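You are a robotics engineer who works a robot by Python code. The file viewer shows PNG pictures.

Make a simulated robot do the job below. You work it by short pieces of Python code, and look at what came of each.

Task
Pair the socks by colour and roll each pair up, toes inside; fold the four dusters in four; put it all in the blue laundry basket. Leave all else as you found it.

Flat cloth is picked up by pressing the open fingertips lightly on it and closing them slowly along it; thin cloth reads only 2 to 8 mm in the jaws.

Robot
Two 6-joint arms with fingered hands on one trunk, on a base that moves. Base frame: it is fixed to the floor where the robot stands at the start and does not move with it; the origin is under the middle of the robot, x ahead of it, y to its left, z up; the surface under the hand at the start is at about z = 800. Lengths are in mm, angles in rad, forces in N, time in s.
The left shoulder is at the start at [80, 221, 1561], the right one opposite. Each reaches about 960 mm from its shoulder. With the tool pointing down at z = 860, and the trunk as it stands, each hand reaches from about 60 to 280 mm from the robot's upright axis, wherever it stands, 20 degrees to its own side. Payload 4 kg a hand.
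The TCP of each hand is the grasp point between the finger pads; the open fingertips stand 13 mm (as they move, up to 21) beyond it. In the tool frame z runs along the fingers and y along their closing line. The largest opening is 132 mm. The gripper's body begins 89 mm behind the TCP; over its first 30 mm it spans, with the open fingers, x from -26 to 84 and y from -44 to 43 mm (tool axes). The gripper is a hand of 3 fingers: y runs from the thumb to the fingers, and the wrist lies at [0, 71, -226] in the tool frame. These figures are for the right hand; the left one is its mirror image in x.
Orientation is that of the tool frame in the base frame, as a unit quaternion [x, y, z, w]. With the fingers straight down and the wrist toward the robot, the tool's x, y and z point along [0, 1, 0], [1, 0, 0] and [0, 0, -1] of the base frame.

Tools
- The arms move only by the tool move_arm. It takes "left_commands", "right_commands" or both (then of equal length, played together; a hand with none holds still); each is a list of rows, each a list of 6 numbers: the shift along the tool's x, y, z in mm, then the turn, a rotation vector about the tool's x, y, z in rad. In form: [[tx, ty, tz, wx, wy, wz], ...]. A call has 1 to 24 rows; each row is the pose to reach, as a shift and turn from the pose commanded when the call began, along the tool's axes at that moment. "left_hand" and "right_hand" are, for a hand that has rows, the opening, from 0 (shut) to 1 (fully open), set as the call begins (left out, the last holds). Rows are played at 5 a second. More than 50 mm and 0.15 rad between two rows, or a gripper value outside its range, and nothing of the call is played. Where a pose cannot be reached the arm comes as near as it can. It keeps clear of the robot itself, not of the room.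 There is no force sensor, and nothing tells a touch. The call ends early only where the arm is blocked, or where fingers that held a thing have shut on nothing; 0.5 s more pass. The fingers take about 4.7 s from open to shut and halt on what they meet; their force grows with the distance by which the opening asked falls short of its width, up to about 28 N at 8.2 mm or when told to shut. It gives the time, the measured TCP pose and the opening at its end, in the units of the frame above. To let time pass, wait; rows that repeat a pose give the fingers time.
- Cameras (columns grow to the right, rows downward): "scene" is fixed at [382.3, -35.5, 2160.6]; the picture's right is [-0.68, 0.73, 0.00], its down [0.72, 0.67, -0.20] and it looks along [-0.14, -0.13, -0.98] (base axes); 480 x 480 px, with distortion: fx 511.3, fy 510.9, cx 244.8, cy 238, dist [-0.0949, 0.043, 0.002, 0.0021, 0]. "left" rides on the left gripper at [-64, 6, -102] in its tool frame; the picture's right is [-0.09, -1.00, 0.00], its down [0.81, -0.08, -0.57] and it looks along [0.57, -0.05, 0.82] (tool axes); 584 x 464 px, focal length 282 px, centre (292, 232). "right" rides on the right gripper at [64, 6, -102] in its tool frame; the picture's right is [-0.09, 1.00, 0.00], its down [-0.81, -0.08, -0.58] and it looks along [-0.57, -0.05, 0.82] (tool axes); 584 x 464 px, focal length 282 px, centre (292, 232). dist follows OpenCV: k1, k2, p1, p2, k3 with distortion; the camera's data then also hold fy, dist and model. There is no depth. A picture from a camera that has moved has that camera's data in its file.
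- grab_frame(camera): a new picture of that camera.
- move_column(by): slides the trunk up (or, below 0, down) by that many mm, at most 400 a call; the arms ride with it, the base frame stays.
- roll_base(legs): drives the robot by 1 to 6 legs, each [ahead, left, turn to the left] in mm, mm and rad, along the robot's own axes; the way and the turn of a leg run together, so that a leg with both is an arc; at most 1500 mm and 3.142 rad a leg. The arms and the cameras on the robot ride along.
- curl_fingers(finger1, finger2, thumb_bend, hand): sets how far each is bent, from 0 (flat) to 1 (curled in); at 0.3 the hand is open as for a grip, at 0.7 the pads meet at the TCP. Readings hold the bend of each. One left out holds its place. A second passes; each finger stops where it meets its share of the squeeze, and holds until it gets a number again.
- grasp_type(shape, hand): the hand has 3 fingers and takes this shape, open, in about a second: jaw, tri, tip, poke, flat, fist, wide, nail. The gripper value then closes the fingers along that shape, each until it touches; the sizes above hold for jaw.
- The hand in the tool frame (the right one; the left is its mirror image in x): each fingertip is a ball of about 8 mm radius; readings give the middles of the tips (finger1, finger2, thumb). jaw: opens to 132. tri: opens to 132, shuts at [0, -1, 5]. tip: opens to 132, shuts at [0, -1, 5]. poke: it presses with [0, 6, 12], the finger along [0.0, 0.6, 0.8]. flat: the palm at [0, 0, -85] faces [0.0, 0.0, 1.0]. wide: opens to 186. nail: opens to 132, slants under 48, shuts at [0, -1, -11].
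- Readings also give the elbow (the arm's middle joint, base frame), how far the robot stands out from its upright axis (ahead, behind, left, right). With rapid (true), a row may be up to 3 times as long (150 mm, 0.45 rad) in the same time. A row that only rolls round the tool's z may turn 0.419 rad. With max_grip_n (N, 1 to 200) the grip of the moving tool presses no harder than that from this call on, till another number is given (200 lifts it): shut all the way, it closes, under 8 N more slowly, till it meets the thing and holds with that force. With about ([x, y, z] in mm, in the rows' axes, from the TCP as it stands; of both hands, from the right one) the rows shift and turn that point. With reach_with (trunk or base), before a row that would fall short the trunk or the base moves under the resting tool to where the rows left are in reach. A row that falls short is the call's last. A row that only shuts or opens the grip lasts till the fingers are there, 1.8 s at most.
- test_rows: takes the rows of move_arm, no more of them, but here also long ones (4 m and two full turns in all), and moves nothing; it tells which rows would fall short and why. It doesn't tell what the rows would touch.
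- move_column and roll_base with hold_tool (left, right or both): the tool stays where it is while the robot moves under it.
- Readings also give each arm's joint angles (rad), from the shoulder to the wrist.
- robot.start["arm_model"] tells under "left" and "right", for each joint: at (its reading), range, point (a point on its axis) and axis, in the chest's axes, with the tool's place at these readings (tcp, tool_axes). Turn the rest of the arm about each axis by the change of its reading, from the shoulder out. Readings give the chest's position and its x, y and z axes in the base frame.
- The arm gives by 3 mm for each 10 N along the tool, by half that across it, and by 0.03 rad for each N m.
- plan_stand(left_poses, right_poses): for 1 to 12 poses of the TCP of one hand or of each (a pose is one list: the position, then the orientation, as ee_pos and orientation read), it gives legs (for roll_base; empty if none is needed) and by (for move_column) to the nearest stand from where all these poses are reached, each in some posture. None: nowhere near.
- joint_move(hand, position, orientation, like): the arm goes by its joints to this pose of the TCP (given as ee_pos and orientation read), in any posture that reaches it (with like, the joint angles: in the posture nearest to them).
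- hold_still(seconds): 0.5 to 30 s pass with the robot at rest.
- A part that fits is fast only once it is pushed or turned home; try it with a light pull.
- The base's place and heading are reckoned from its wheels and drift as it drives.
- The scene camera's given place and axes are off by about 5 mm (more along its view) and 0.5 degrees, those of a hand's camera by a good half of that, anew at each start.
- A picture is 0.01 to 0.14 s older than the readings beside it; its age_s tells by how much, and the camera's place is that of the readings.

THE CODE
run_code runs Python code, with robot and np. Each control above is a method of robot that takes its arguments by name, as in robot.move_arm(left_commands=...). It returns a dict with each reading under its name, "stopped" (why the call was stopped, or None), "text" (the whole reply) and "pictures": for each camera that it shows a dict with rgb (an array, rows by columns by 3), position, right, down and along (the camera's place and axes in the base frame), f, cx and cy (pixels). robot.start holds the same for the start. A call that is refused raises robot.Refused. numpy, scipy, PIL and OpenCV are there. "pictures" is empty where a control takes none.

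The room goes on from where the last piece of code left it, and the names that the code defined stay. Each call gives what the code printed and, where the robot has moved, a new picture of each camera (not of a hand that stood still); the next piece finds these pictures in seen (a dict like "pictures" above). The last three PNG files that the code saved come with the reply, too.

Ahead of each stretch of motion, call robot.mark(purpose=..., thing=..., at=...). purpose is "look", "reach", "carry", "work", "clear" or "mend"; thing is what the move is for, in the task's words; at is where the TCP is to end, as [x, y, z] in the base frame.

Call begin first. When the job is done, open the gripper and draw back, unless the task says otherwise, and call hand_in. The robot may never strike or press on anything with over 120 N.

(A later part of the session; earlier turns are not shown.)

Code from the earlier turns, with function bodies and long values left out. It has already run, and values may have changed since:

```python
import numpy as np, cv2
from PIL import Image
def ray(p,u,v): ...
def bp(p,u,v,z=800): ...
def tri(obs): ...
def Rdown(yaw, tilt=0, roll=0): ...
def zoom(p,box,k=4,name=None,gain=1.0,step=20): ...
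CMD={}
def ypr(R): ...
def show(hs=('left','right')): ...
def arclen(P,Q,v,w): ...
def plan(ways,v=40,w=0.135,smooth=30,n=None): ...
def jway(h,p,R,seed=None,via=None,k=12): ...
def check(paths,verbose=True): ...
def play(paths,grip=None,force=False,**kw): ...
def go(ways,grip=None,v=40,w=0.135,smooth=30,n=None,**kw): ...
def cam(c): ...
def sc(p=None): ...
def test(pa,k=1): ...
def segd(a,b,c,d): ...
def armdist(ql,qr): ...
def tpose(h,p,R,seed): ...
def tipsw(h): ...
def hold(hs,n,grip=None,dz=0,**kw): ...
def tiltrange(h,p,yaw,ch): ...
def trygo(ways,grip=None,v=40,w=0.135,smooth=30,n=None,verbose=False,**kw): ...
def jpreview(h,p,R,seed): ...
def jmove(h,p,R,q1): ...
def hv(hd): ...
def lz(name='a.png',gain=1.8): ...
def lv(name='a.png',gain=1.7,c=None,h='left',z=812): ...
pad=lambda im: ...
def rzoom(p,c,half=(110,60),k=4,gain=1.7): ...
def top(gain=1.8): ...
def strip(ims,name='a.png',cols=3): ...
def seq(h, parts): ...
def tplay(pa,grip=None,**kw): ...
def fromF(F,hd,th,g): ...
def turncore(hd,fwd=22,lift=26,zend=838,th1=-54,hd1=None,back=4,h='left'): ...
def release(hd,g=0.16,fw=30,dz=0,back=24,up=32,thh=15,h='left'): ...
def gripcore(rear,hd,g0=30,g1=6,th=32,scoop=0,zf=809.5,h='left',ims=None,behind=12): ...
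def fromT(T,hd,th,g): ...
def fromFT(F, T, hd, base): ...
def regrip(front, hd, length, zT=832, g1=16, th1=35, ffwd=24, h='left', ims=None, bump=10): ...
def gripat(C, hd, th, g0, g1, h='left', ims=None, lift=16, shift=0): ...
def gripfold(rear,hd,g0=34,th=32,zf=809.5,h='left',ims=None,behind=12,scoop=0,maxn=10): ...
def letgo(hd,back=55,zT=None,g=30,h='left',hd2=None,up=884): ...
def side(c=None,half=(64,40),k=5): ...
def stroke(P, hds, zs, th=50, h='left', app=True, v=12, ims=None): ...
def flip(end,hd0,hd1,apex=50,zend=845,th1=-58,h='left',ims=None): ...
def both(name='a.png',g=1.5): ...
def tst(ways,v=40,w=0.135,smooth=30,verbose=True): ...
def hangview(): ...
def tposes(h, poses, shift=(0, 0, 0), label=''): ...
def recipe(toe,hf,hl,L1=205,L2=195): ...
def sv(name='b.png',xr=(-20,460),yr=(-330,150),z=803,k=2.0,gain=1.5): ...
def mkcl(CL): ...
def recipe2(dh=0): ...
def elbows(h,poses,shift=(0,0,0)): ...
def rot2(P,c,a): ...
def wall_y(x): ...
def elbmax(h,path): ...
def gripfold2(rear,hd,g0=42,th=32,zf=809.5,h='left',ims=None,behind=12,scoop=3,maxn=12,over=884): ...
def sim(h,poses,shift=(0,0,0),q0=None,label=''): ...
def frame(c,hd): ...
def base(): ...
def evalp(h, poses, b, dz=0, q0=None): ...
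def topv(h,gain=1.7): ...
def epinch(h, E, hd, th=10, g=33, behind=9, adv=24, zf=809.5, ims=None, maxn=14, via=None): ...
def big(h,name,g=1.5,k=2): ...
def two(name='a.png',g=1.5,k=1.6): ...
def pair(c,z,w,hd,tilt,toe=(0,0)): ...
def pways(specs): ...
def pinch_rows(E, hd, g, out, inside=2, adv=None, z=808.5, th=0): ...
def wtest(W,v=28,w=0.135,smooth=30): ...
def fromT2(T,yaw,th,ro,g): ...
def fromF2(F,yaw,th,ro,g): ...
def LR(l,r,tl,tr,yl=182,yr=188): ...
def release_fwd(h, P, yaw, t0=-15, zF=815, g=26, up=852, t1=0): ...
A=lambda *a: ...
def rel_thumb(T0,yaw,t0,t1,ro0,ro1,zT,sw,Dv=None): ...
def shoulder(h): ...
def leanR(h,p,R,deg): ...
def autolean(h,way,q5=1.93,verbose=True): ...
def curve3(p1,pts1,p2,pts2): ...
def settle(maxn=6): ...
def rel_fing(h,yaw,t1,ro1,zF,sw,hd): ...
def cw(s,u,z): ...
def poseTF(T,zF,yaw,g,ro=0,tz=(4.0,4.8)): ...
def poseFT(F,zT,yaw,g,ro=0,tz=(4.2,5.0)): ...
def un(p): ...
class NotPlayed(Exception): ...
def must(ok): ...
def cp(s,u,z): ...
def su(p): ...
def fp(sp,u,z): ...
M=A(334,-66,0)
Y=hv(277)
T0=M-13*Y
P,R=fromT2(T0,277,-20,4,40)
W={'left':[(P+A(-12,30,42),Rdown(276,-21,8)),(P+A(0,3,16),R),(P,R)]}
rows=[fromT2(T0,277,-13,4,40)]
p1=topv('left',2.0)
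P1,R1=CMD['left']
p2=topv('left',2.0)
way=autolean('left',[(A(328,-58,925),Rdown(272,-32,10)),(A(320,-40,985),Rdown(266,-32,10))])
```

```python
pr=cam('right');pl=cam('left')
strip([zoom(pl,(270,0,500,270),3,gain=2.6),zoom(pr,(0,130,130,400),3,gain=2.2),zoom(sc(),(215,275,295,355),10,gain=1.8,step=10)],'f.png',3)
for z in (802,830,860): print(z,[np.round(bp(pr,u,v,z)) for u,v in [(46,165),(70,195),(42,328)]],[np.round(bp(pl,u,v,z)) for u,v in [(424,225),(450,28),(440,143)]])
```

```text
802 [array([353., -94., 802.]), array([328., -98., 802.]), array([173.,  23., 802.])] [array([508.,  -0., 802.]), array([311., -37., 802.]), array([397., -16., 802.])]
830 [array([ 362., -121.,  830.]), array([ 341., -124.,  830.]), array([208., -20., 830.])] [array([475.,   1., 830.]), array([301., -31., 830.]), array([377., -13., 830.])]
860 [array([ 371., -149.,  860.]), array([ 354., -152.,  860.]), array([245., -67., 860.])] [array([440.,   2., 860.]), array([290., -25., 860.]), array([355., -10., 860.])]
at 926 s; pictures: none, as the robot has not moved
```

View /workdir/runs/start0/f.png

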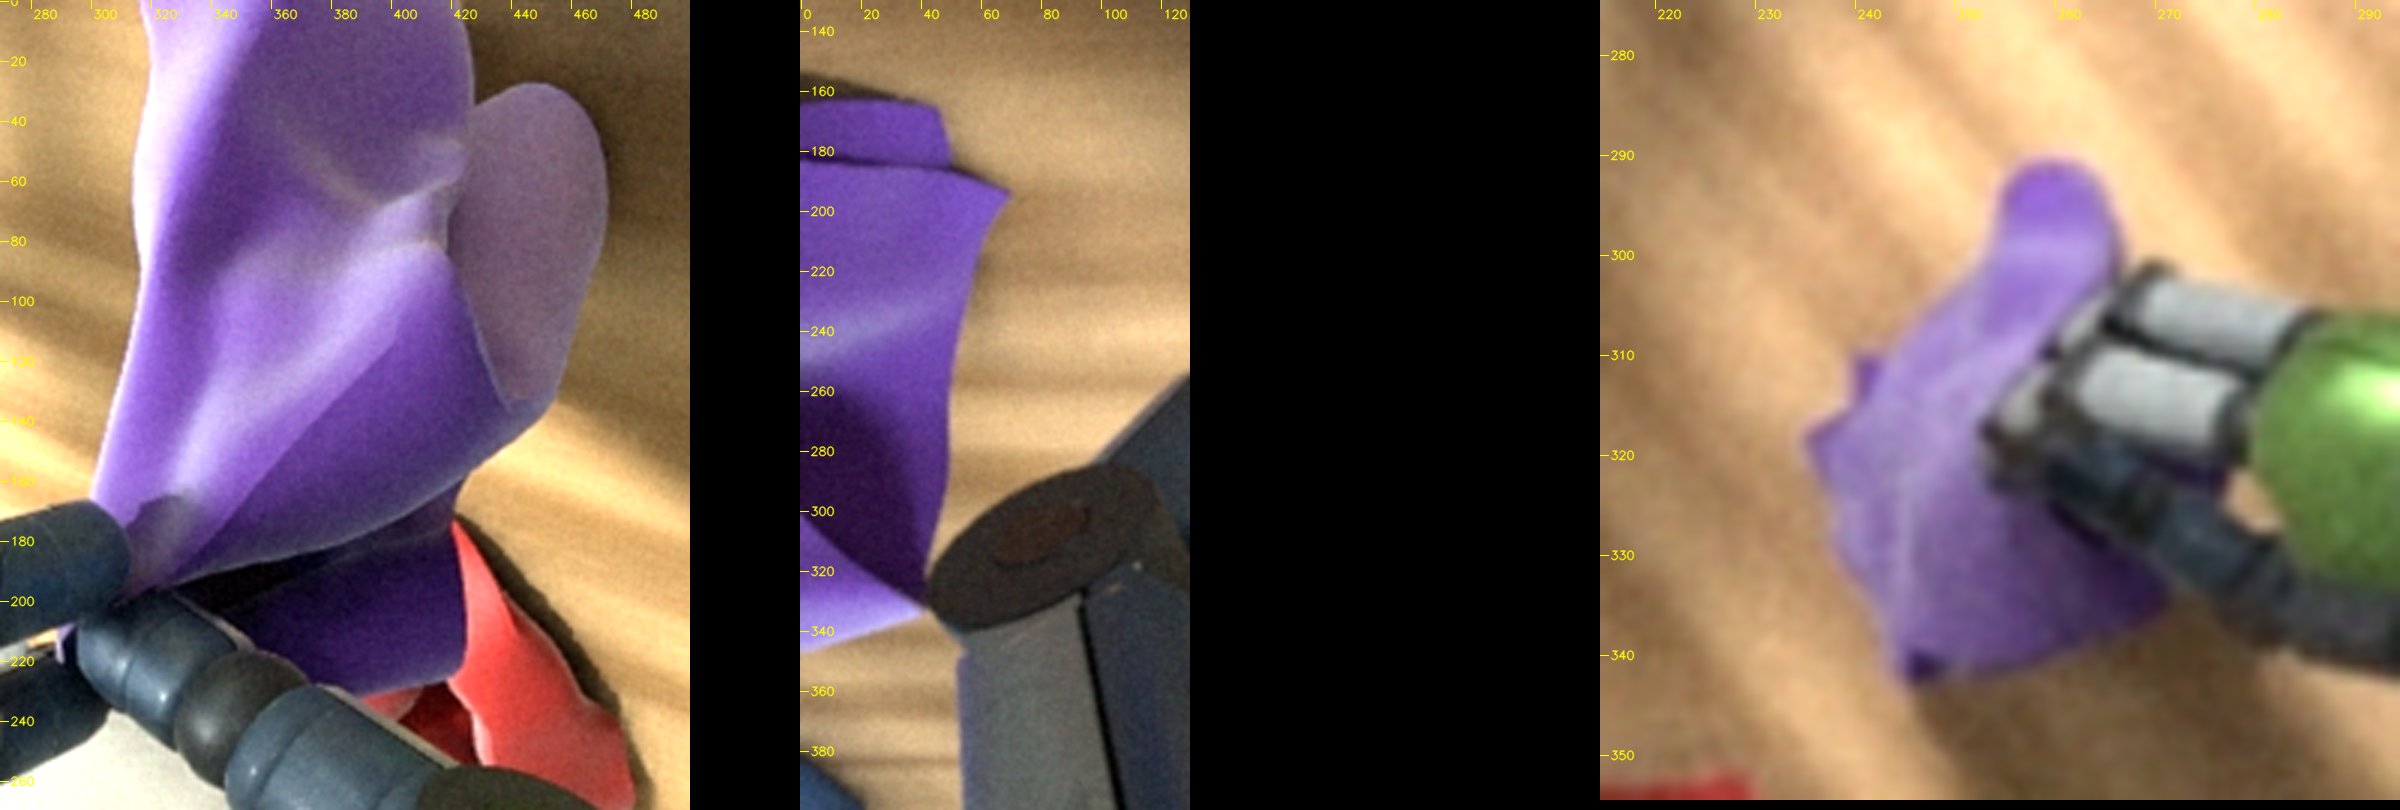

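```python
W={'right':[(A(400,-215,905),Rdown(212,0,-32))]}
must(wtest(W,v=28))
robot.mark(purpose='mend',thing='purple duster: see how the layers hang',at=[400,-215,905])
must(trygo(W,{'right':0.45},v=28))
big('right','f.png',g=1.8)
```

```text
right n 10 err 0.2@9 margin 0.07 dq 0.11 step 8 0.126 zmin 896 wrist xmax 403 ymax -341 zmin 1096 qend [-0.11, 0.36, 1.49, 0.72, -1.37, 2.93]
    ['every row is in reach']
at 929 s; pictures: scene, right, f.png
```

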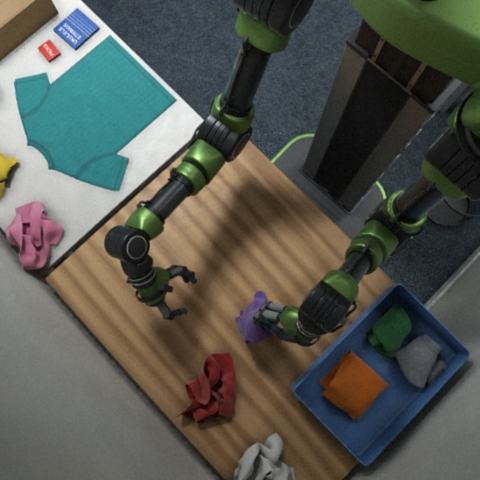

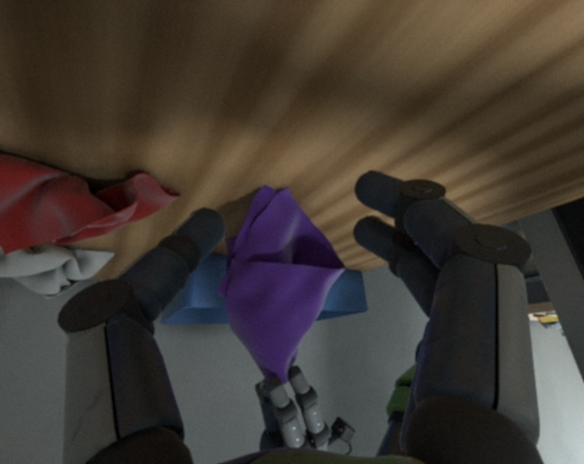

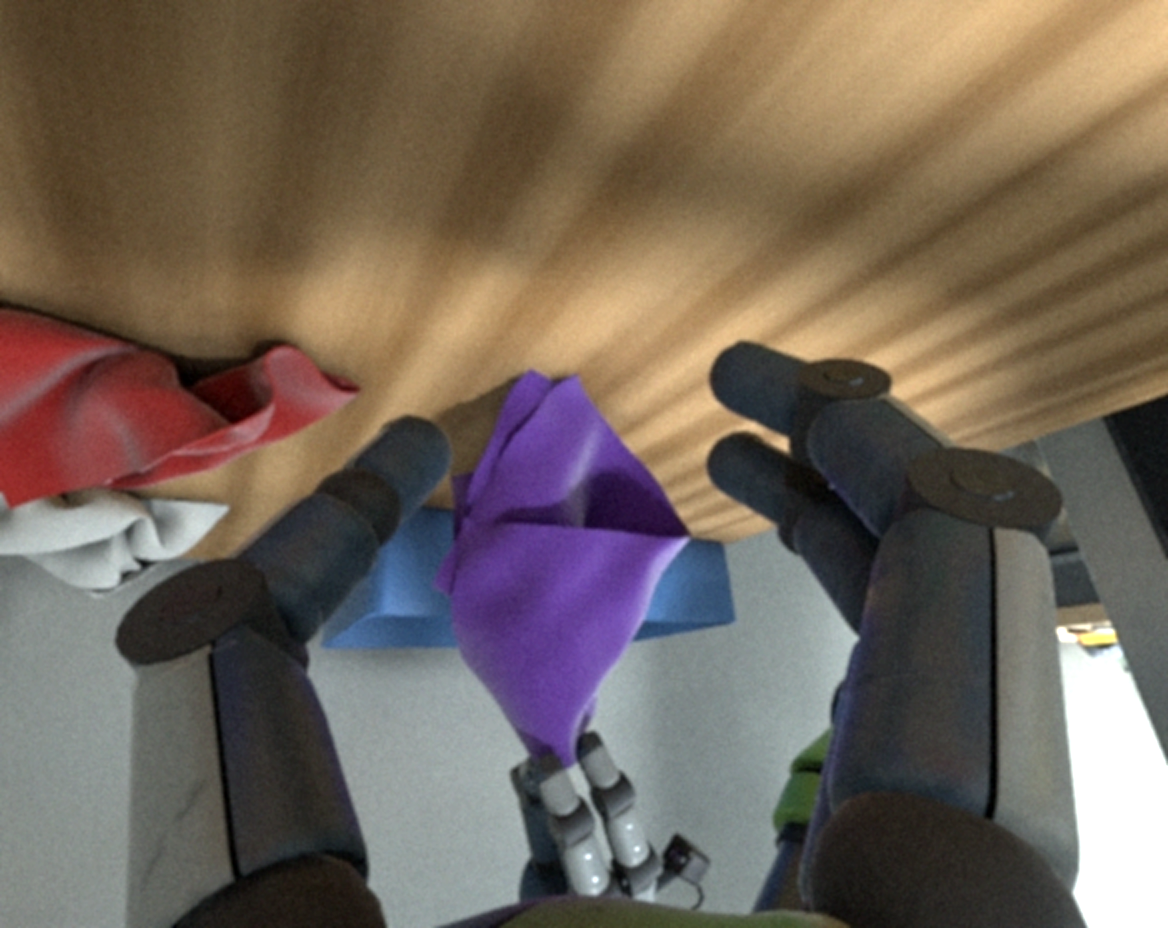

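```python
pr=cam('right')
z=zoom(pr,(195,165,375,405),5,gain=2.6,step=0)[::-1,::-1]
Image.fromarray(np.ascontiguousarray(z)).save('g.png')
ps=sc()
for nm,(u,v) in dict(c1=(265,186),c2=(289,188),sp=(345,269),Btop=(240,262),x=(218,292),y=(227,238)).items():
    d=ray(pr,u,v);o=np.array(pr['position'])
    print(nm,[np.round(o+d*(y-o[1])/d[1]).tolist() for y in (-100,-70,-30)])
```

```text
c1 [[363.0, -100.0, 812.0], [350.0, -70.0, 791.0], [333.0, -30.0, 764.0]]
c2 [[337.0, -100.0, 808.0], [321.0, -70.0, 787.0], [299.0, -30.0, 759.0]]
sp [[279.0, -100.0, 886.0], [254.0, -70.0, 876.0], [222.0, -30.0, 863.0]]
Btop [[385.0, -100.0, 889.0], [376.0, -70.0, 880.0], [363.0, -30.0, 867.0]]
x [[402.0, -100.0, 914.0], [395.0, -70.0, 908.0], [385.0, -30.0, 900.0]]
y [[397.0, -100.0, 870.0], [389.0, -70.0, 858.0], [378.0, -30.0, 841.0]]
at 929 s; pictures: g.png
```

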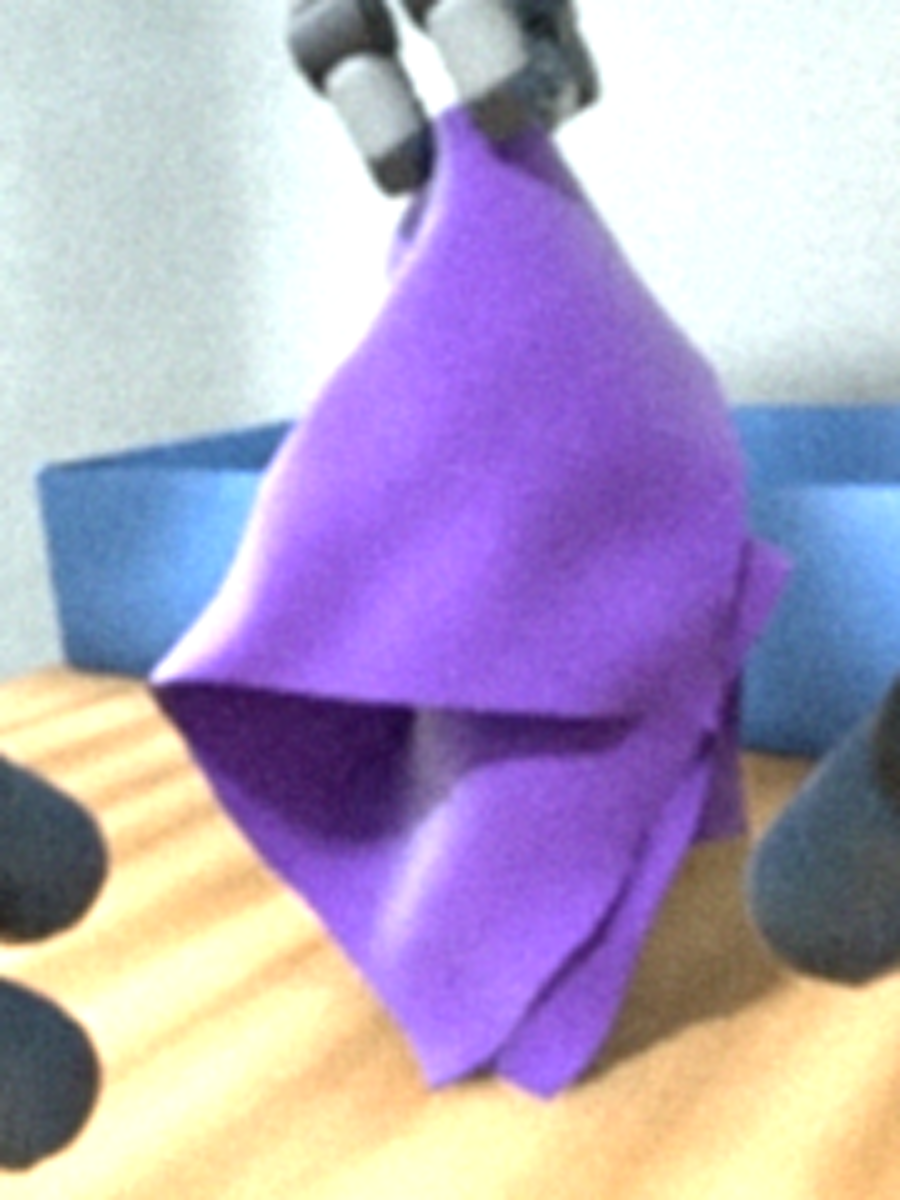

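```python
way=autolean('left',[(A(318,-75,965),Rdown(258,-26,14)),(A(312,-140,912),Rdown(256,-14,12)),(A(308,-205,852),Rdown(254,-2,10)),(A(306,-228,832),Rdown(254,2,10))])
W={'left':way,'right':[(A(420,-330,915),Rdown(215,0,-14)),(A(420,-420,915),Rdown(215,0,-6))]}
must(wtest(W,v=24))
robot.mark(purpose='mend',thing='purple duster: lay it down to refold',at=[306,-228,832])
must(trygo(W,{'right':0.2},v=24,smooth=24))
two('a.png',g=1.8);sv('b.png',xr=(160,480),yr=(-320,20),z=803,k=2.6)
```

```text
left leans [8, 4, 0, 0] [[-105.9, -26.1, 22.9], [-105.0, -14.6, 16.1], [-106.0, -2.0, 10.0], [-106.0, 2.0, 10.0]]
left n 12 err 0.0@10 margin 0.09 dq 0.10 step 22 0.081 zmin 832 wrist xmax 253 ymax 12 zmin 1052 qend [-0.75, 0.26, 1.52, -0.77, -1.91, -1.25]
right n 12 err 0.2@0 margin 0.09 dq 0.04 step 19 0.051 zmin 906 wrist xmax 403 ymax -360 zmin 1101 qend [0.14, 0.33, 1.68, 0.53, -1.52, 2.53]
    ['every row is in reach'] (313, array([-49.,  30., 998.]))
at 932 s; pictures: scene, right, left, a.png, b.png
```

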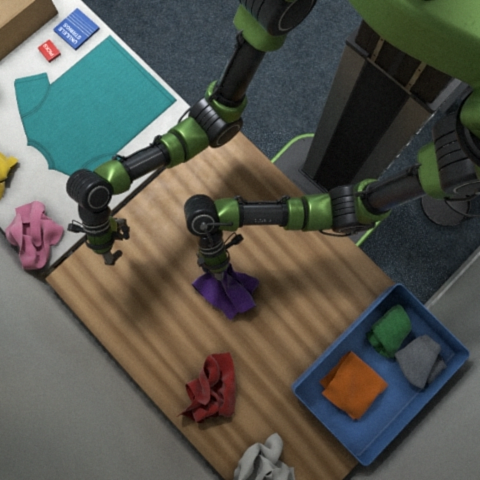

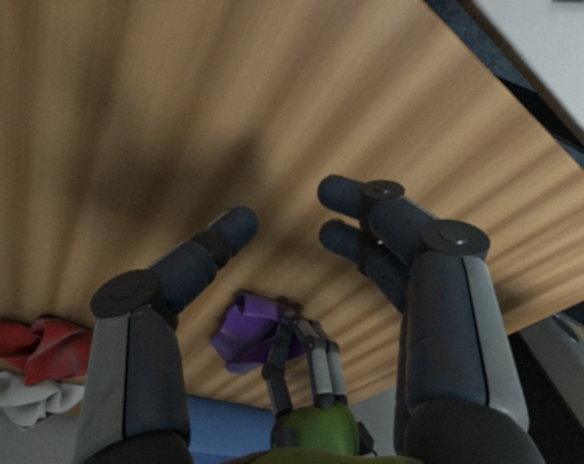

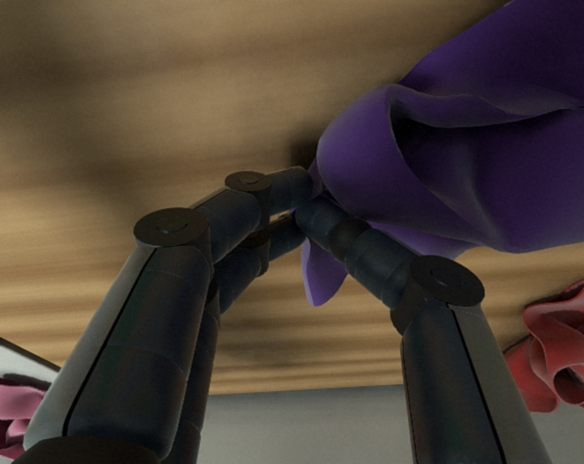

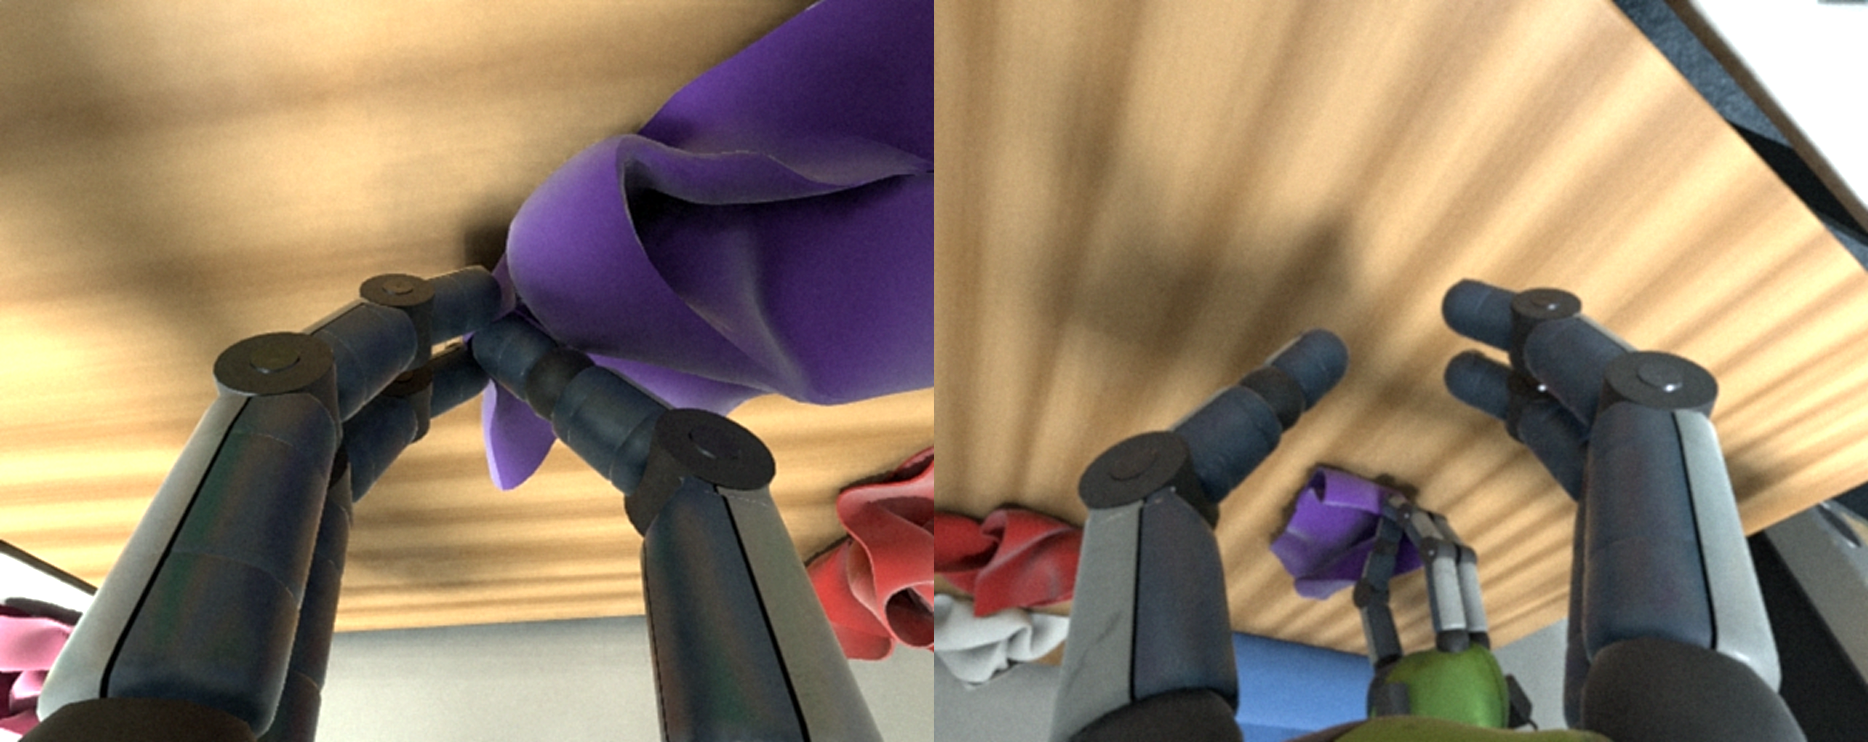

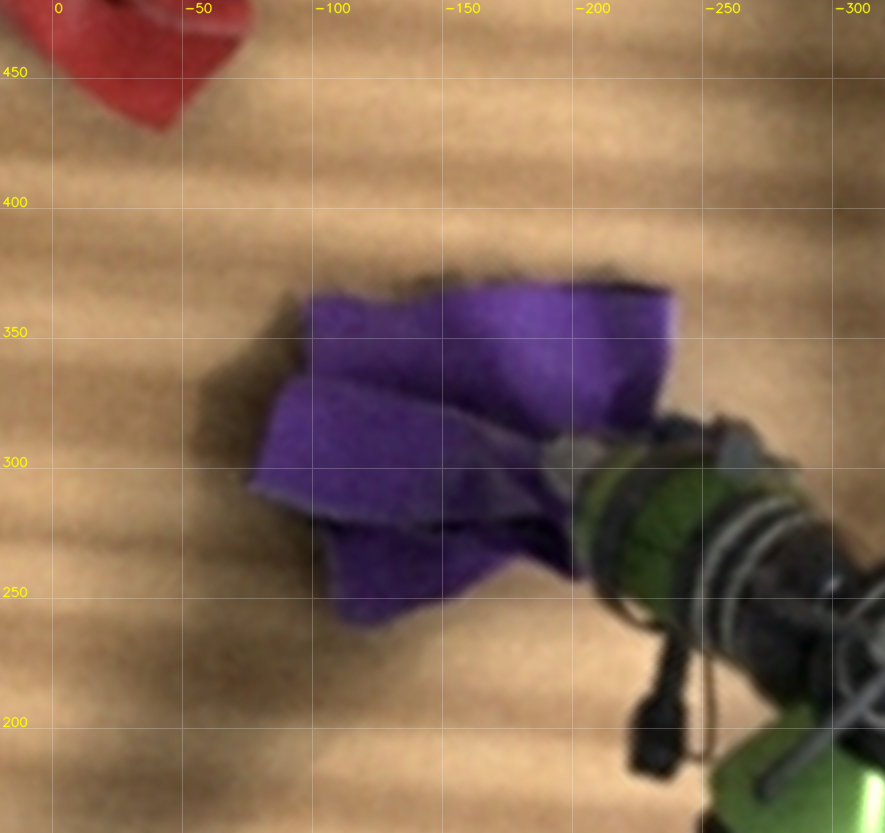

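```python
p0,R0=CMD['left']
robot.mark(purpose='mend',thing='purple duster: let go, go to its top corner',at=[350,-95,890])
must(tplay({'left':[(p0+A(0,-d,dz),R0) for d,dz in [(2,0),(5,1),(8,3),(10,10),(10,26)]]},{'left':30/132}))
must(trygo({'left':[(A(312,-215,895),Rdown(246,-4,10)),(A(335,-100,895),Rdown(222,-8,4))]},v=26,smooth=24))
big('left','a.png',g=1.9);sv('b.png',xr=(160,480),yr=(-320,20),z=803,k=2.6)
```

```text
at 936 s; pictures: scene, left, a.png, b.png
```

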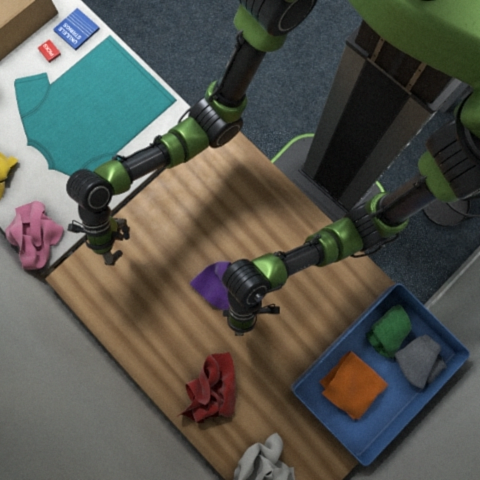

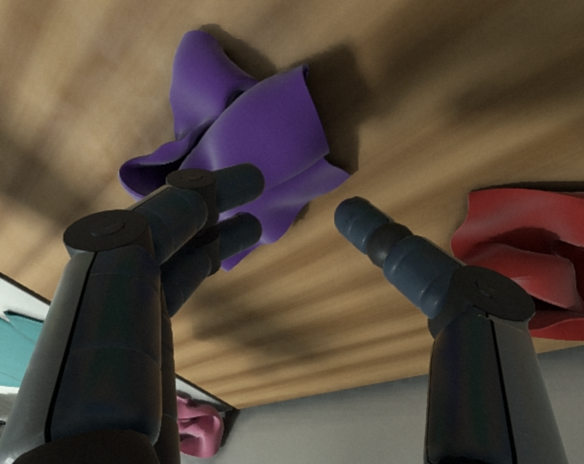

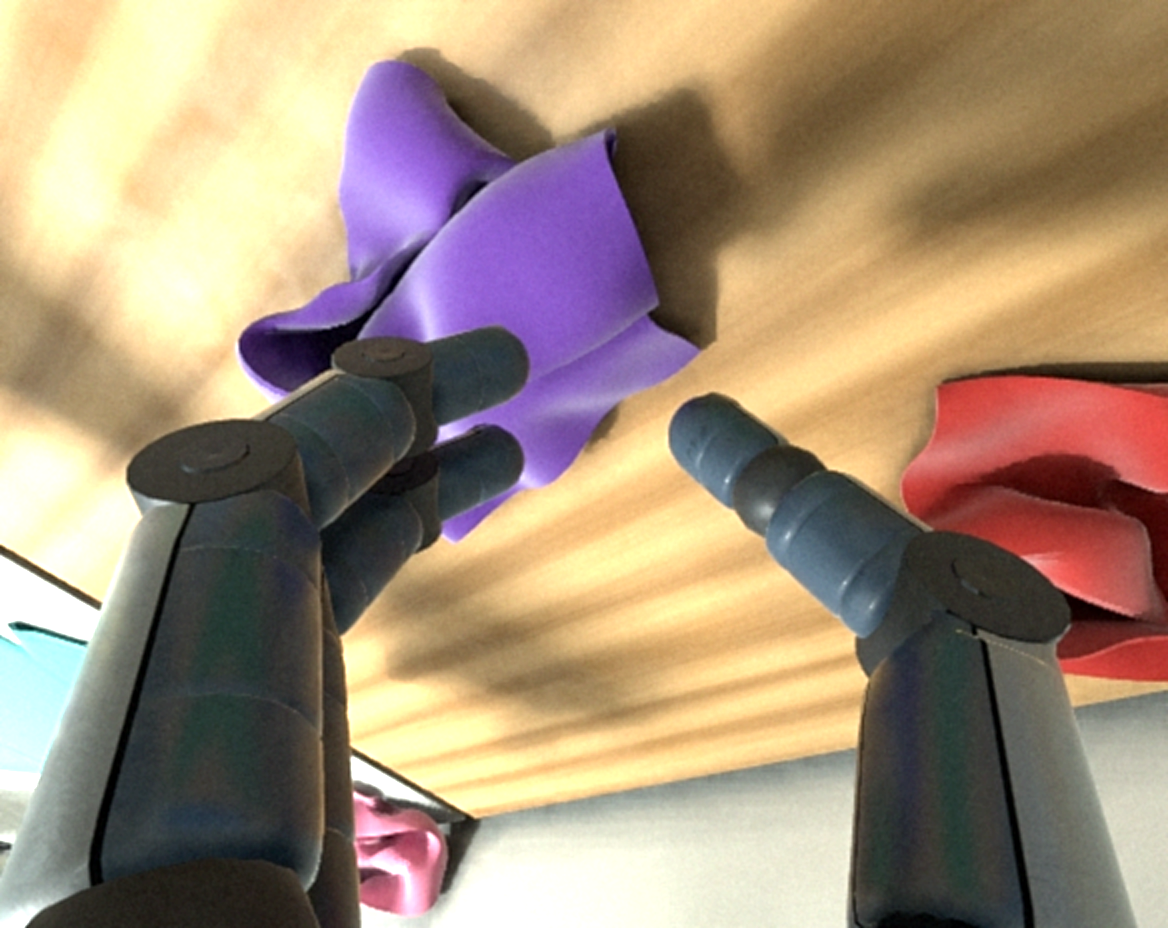

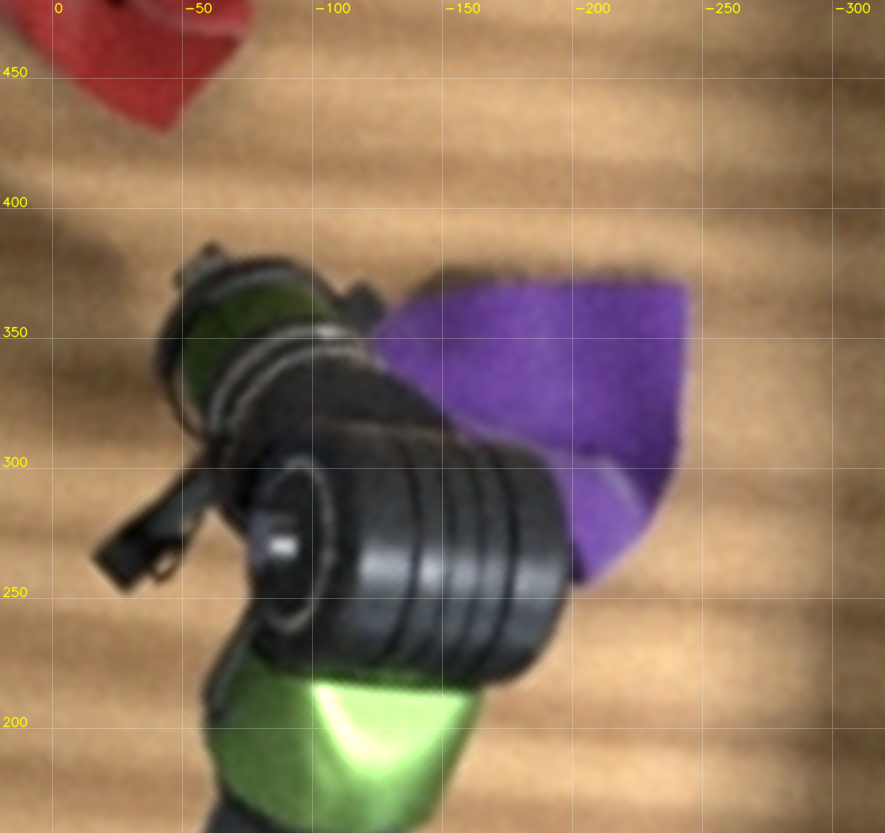

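```python
pl=cam('left')
for z in (803,810,818,826,834): print(z,np.round(bp(pl,350,175,z)),np.round(bp(pl,325,158,z)),np.round(bp(pl,310,202,z)),np.round(bp(pl,328,152,z)))
zoom(pl,(260,120,390,260),6,name='g.png',gain=2.2,step=10)
```

```text
803 [371. -95. 803.] [ 350. -101.  803.] [ 371. -133.  803.] [348. -97. 803.]
810 [368. -93. 810.] [348. -99. 810.] [ 368. -130.  810.] [346. -95. 810.]
818 [365. -91. 818.] [345. -96. 818.] [ 365. -126.  818.] [343. -92. 818.]
826 [362. -89. 826.] [343. -94. 826.] [ 362. -122.  826.] [341. -90. 826.]
834 [358. -87. 834.] [341. -91. 834.] [ 358. -118.  834.] [339. -88. 834.]
at 936 s; pictures: g.png
```

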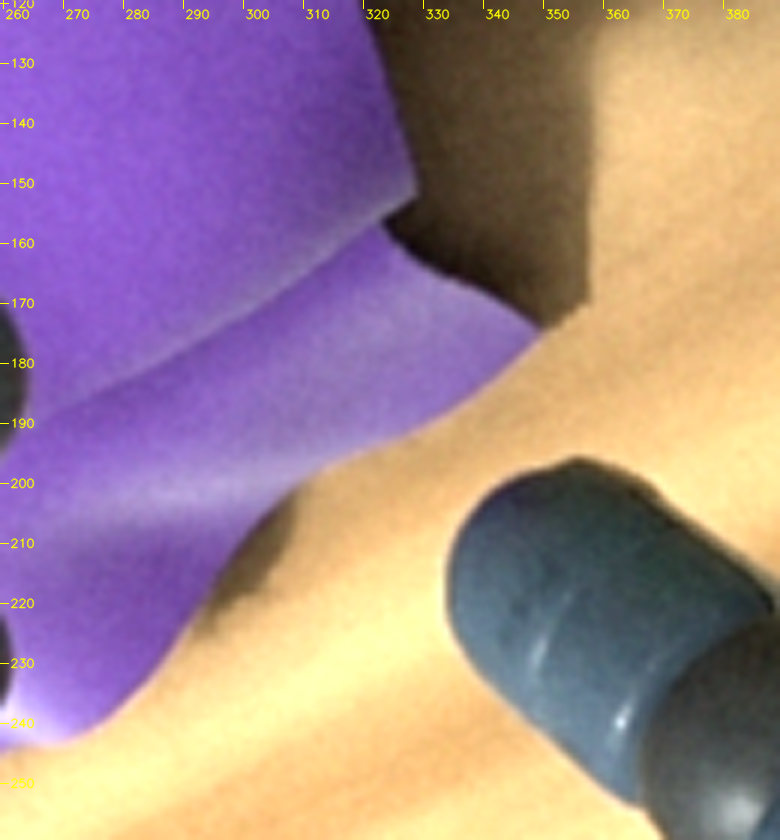

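```python
def scoop(h,K,yaw,zT=809.4,g=30,out=13,adv=27,t0=-20,t1=-24,ro=0,rise=1.5,thing='',grip=16,appr=None,look=False):
    Y=hv(yaw);T0=np.r_[K[:2],zT]-out*Y
    P,R=fromT2(T0,yaw,t0,ro,g)
    way=(appr or [])+[(P+A(0,0,32)-6*Y,R),(P+A(0,0,12)-2*Y,R),(P,R)]
    robot.mark(purpose='reach',thing=thing,at=P.tolist())
    must(trygo({h:way},{h:g/132},v=20,smooth=14))
    p0=topv(h,2.0)
    n=int(np.ceil(g/5.6));rows=[]
    for i in range(n+2):
        gg=max(-3,g-5.6*(i+1));k=min(1,(i+1)/n)
        rows.append(fromT2(T0+Y*adv*k+A(0,0,rise*k*k),yaw,t0+(t1-t0)*k,ro,gg))
    if look: return p0,rows
    robot.mark(purpose='work',thing=thing,at=rows[-1][0].tolist())
    must(tplay({h:rows},{h:0},max_grip_n=grip))
    return p0,topv(h,2.0)
p0,rows=scoop('left',A(366,-93,0),246,thing='purple duster: top corner',look=True)
lv('g.png',h='left',z=812,gain=2.0)
```

```text
at 938 s; pictures: scene, left, g.png
```

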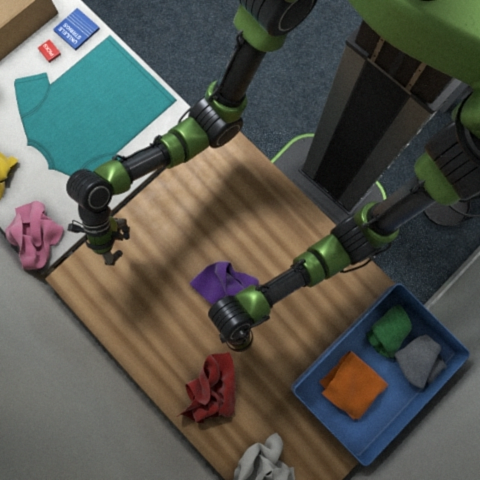

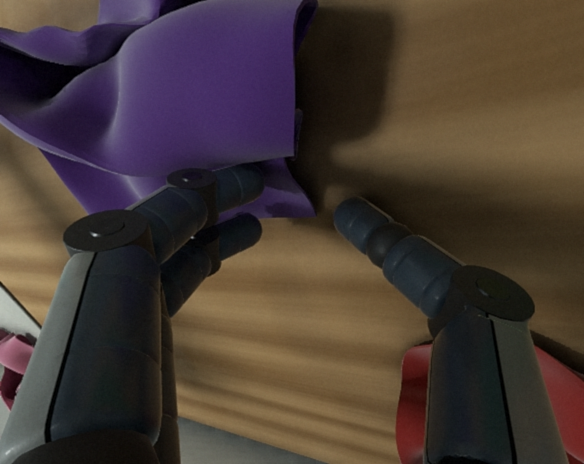

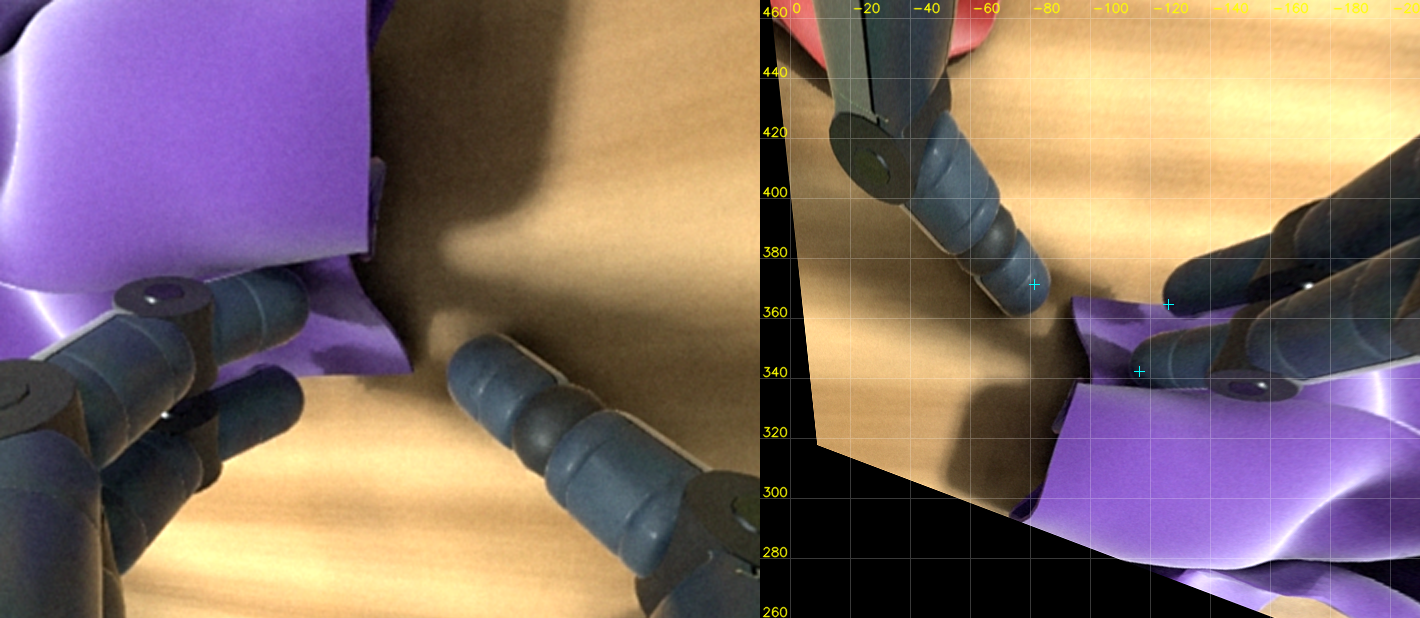

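```python
print(tri([(pl,350,175),(cam('left'),315,216)]))
robot.mark(purpose='work',thing='purple duster: pinch the top corner',at=rows[-1][0].tolist())
must(tplay({'left':rows},{'left':0},max_grip_n=16))
p1=topv('left',2.0)
P1,R1=CMD['left']
must(trygo({'left':[(P1+A(2,3,15),R1),(P1+A(4,4,42),Rdown(240,-18,4))]},v=16,smooth=10))
strip([p1,topv('left',2.0)],'b.png',2);show(['left'])
```

```text
(array([363.43555763, -90.35274127, 820.98170563]), [array([-0.5, -0.3]), array([0.5, 0.8])])
t 941.4 stopped None chest [-175.7, -189.4, 1371.8]
left [ 362.6 -106.6  859.2] [-119.9  -17.9    4. ] cmd [ 362.2 -106.6  859.6] gap 0.0 q [-0.27, 0.25, 1.67, -0.37, -1.74, -1.87] tips [[-11.9, 2.9, 6.4], [11.7, 3.8, 5.1], [-0.6, -4.5, 3.7]]
at 941 s; pictures: scene, left, b.png
```

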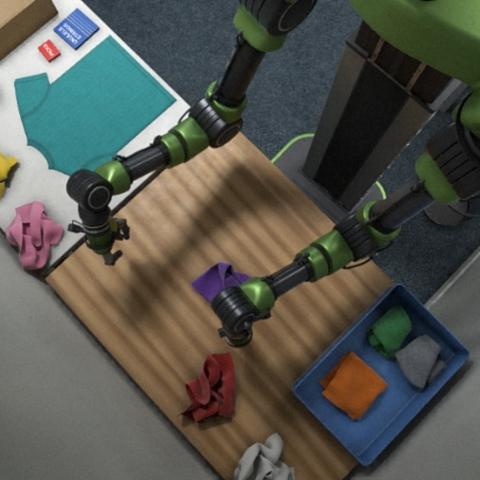

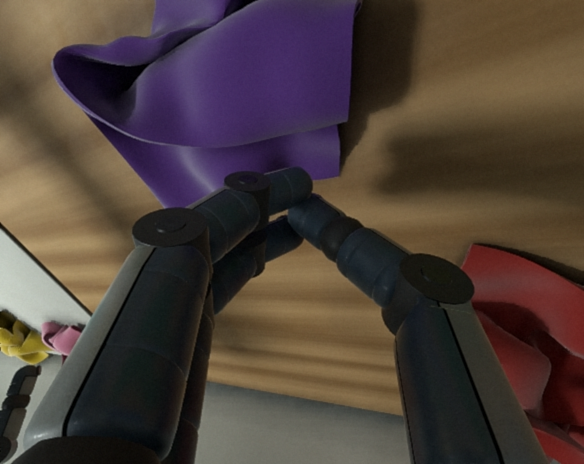

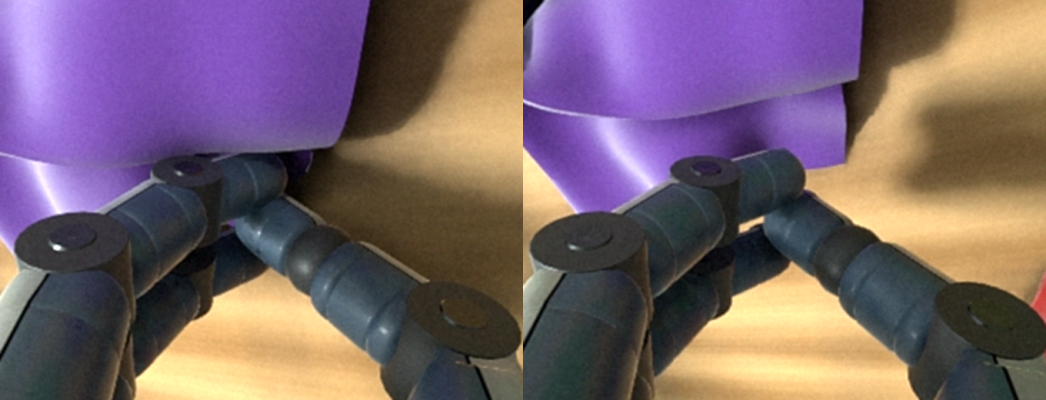

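```python
pl2=cam('left')
for z in (803,810,818,826,834): print(z,np.round(bp(pl2,340,176,z)),np.round(bp(pl2,338,125,z)),np.round(bp(pl2,348,121,z)),np.round(bp(pl2,200,200,z)))
zoom(pl2,(220,90,380,230),6,name='g.png',gain=2.2,step=10)
```

```text
803 [371. -99. 803.] [343. -91. 803.] [343. -85. 803.] [ 361. -206.  803.]
810 [368. -97. 810.] [341. -89. 810.] [341. -84. 810.] [ 358. -199.  810.]
818 [365. -94. 818.] [340. -87. 818.] [340. -82. 818.] [ 356. -191.  818.]
826 [362. -91. 826.] [338. -85. 826.] [338. -80. 826.] [ 353. -182.  826.]
834 [359. -89. 834.] [337. -82. 834.] [336. -78. 834.] [ 351. -174.  834.]
at 943 s; pictures: g.png
```

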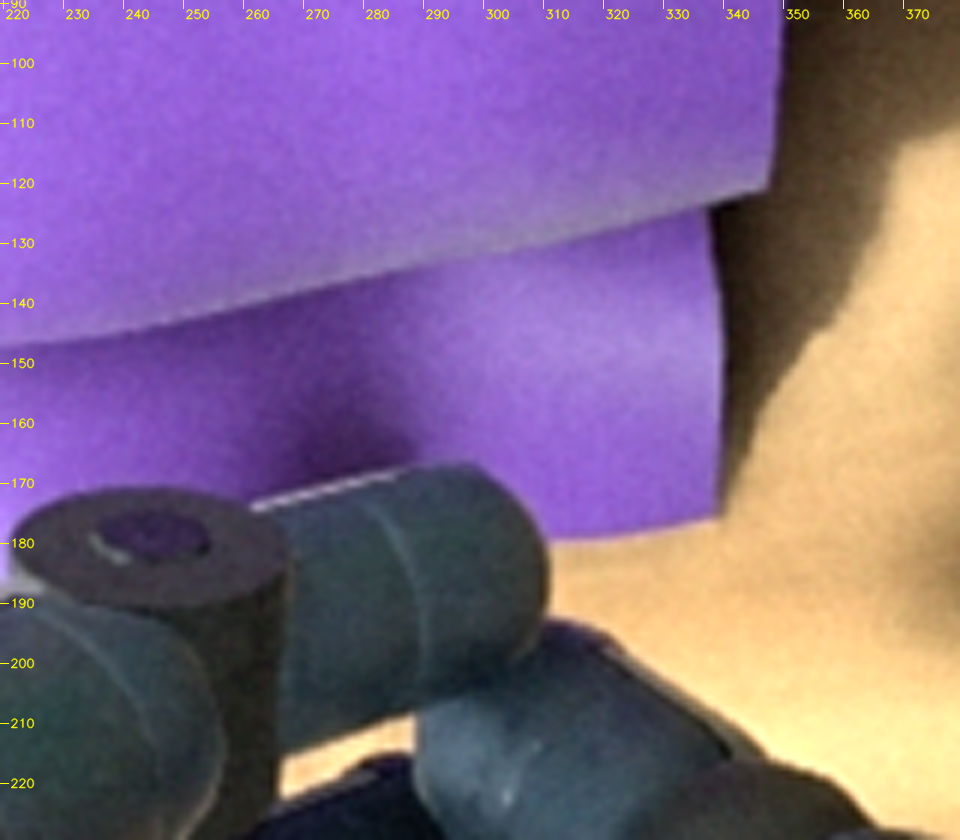

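```python
def gather(h,T0,yaw,zF=808.4,g=26,advT=12,thing='',grip=16,appr=None,look=False,ro=0,zF1=None):
    Y=hv(yaw);tz=(4.2,5.0)
    P,R=poseTF(T0,zF,yaw,g,ro,tz=tz)
    robot.mark(purpose='reach',thing=thing,at=P.tolist())
    way=(appr or [])+[(P+A(0,0,26),R),(P+A(0,0,8),R)]
    must(trygo({h:way},{h:g/132},v=14,smooth=12))
    p0=topv(h,2.0)
    n=int(np.ceil(g/5.6));rows=[]
    th0=ypr(R)[1]
    for i in range(n+2):
        gg=max(-3,g-5.6*(i+1));k=min(1,(i+1)/n)
        rows.append(fromT2(np.array(T0)+Y*advT*k,yaw,th0*(1-k),ro,gg))
    def fin():
        robot.mark(purpose='work',thing=thing,at=rows[-1][0].tolist())
        must(tplay({h:[(P+A(0,0,2),R),(P,R)]}))
        must(tplay({h:rows},{h:0},max_grip_n=grip))
        return topv(h,2.0)
    if look: return p0,fin
    return p0,fin()
p0,fin=gather('left',A(363.5,-106.5,808.2),256,zF=810,advT=10,thing='purple duster: top corner',look=True)
print(np.round(tipsw('left')))
lv('g.png',h='left',z=805,gain=2.0)
```

```text
[[ 342. -146.  818.]
 [ 365. -152.  819.]
 [ 364. -107.  817.]]
at 945 s; pictures: scene, left, g.png
```

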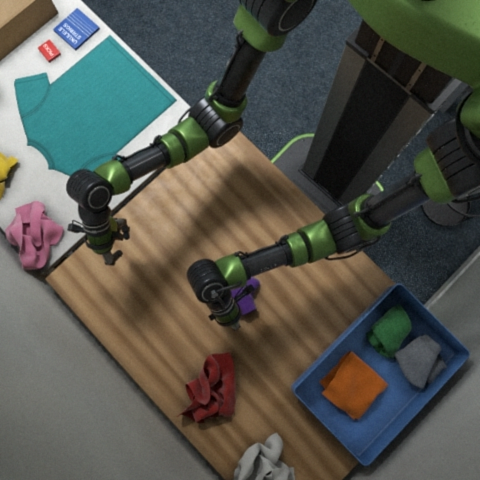

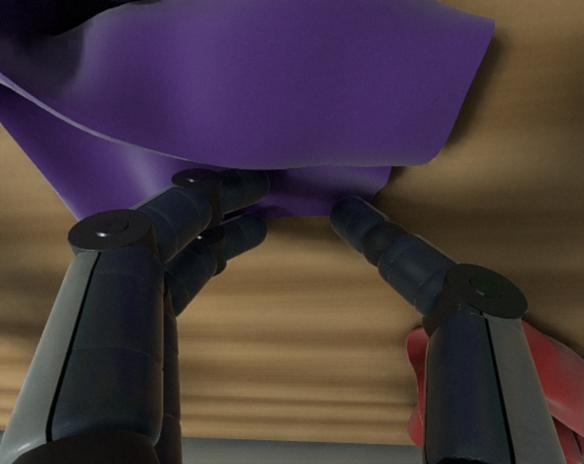

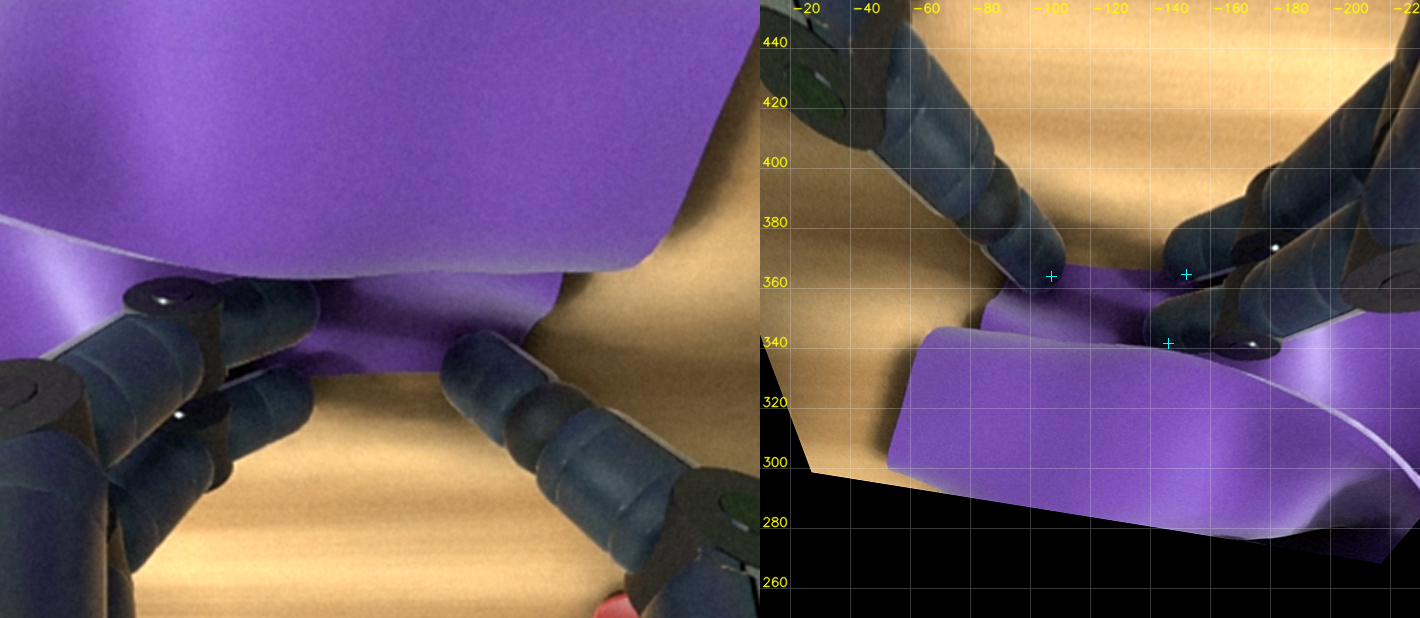

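```python
T0=A(358.5,-105.5,808.2);tz=(4.2,5.0);Y=hv(265)
P,R=poseTF(T0,809.6,265,26,tz=tz)
robot.mark(purpose='work',thing='purple duster: pinch the top corner',at=P.tolist())
must(tplay({'left':[(P+A(0,0,6),R),(P+A(0,0,1.5),R),(P,R)]}))
th0=ypr(R)[1]
rows=[fromT2(T0+Y*9*min(1,(i+1)/5),265,th0*(1-min(1,(i+1)/4)),0,max(-3,26-5.6*(i+1))) for i in range(7)]
must(tplay({'left':rows},{'left':0},max_grip_n=17))
p1=topv('left',2.0)
P1,R1=CMD['left']
must(trygo({'left':[(P1+A(2,0,15),R1),(P1+A(6,0,45),Rdown(255,-4,6))]},v=16,smooth=10))
strip([p1,topv('left',2.0)],'b.png',2);show(['left'])
```

```text
Traceback (most recent call last):
  File "code331", line 4, in <module>
    must(tplay({'left':[(P+A(0,0,6),R),(P+A(0,0,1.5),R),(P,R)]}))
         ~~~~~^^^^^^^^^^^^^^^^^^^^^^^^^^^^^^^^^^^^^^^^^^^^^^^^^^
  File "code43", line 13, in tplay
    if t.startswith('every'): play(pa,grip,force=True,**kw); return ST['r']['stopped'] is None
                              ~~~~^^^^^^^^^^^^^^^^^^^^^^^^^
  File "code8", line 81, in play
    r=upd(robot.move_arm(**args))
          ~~~~~~~~~~~~~~^^^^^^^^
Refused: row 1 steps farther than a row can; nothing moved
at 945 s; pictures: scene
```

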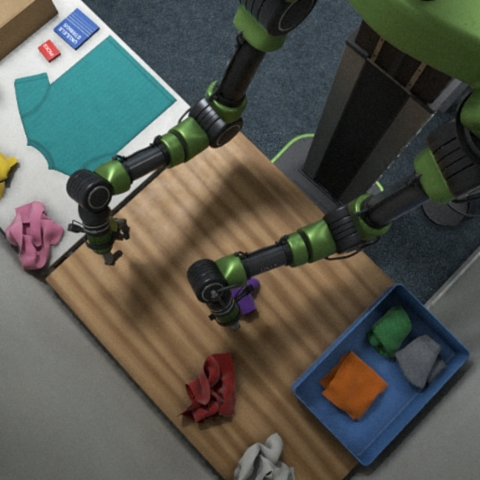

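```python
must(tplay({'left':[(P+A(1,0,8),Rdown(261,ypr(R)[1])),(P+A(0,0,6),R),(P+A(0,0,1.5),R),(P,R)]}))
th0=ypr(R)[1]
rows=[fromT2(T0+Y*9*min(1,(i+1)/5),265,th0*(1-min(1,(i+1)/4)),0,max(-3,26-5.6*(i+1))) for i in range(7)]
must(tplay({'left':rows},{'left':0},max_grip_n=17))
p1=topv('left',2.0)
P1,R1=CMD['left']
must(trygo({'left':[(P1+A(2,0,15),R1),(P1+A(6,0,45),Rdown(255,-4,6))]},v=16,smooth=10))
strip([p1,topv('left',2.0)],'b.png',2);show(['left'])
```

```text
t 949.6 stopped None chest [-175.6, -189.7, 1371.8]
left [ 363.3 -122.1  856.8] [-104.9   -3.7    5.9] cmd [ 363.1 -121.9  857.2] gap 0.0 q [-0.44, 0.25, 1.63, -0.67, -1.85, -1.55] tips [[-12.1, 6.3, 4.3], [12.2, 6.3, 6.1], [-0.3, -4.8, 5.2]]
at 950 s; pictures: scene, left, b.png
```

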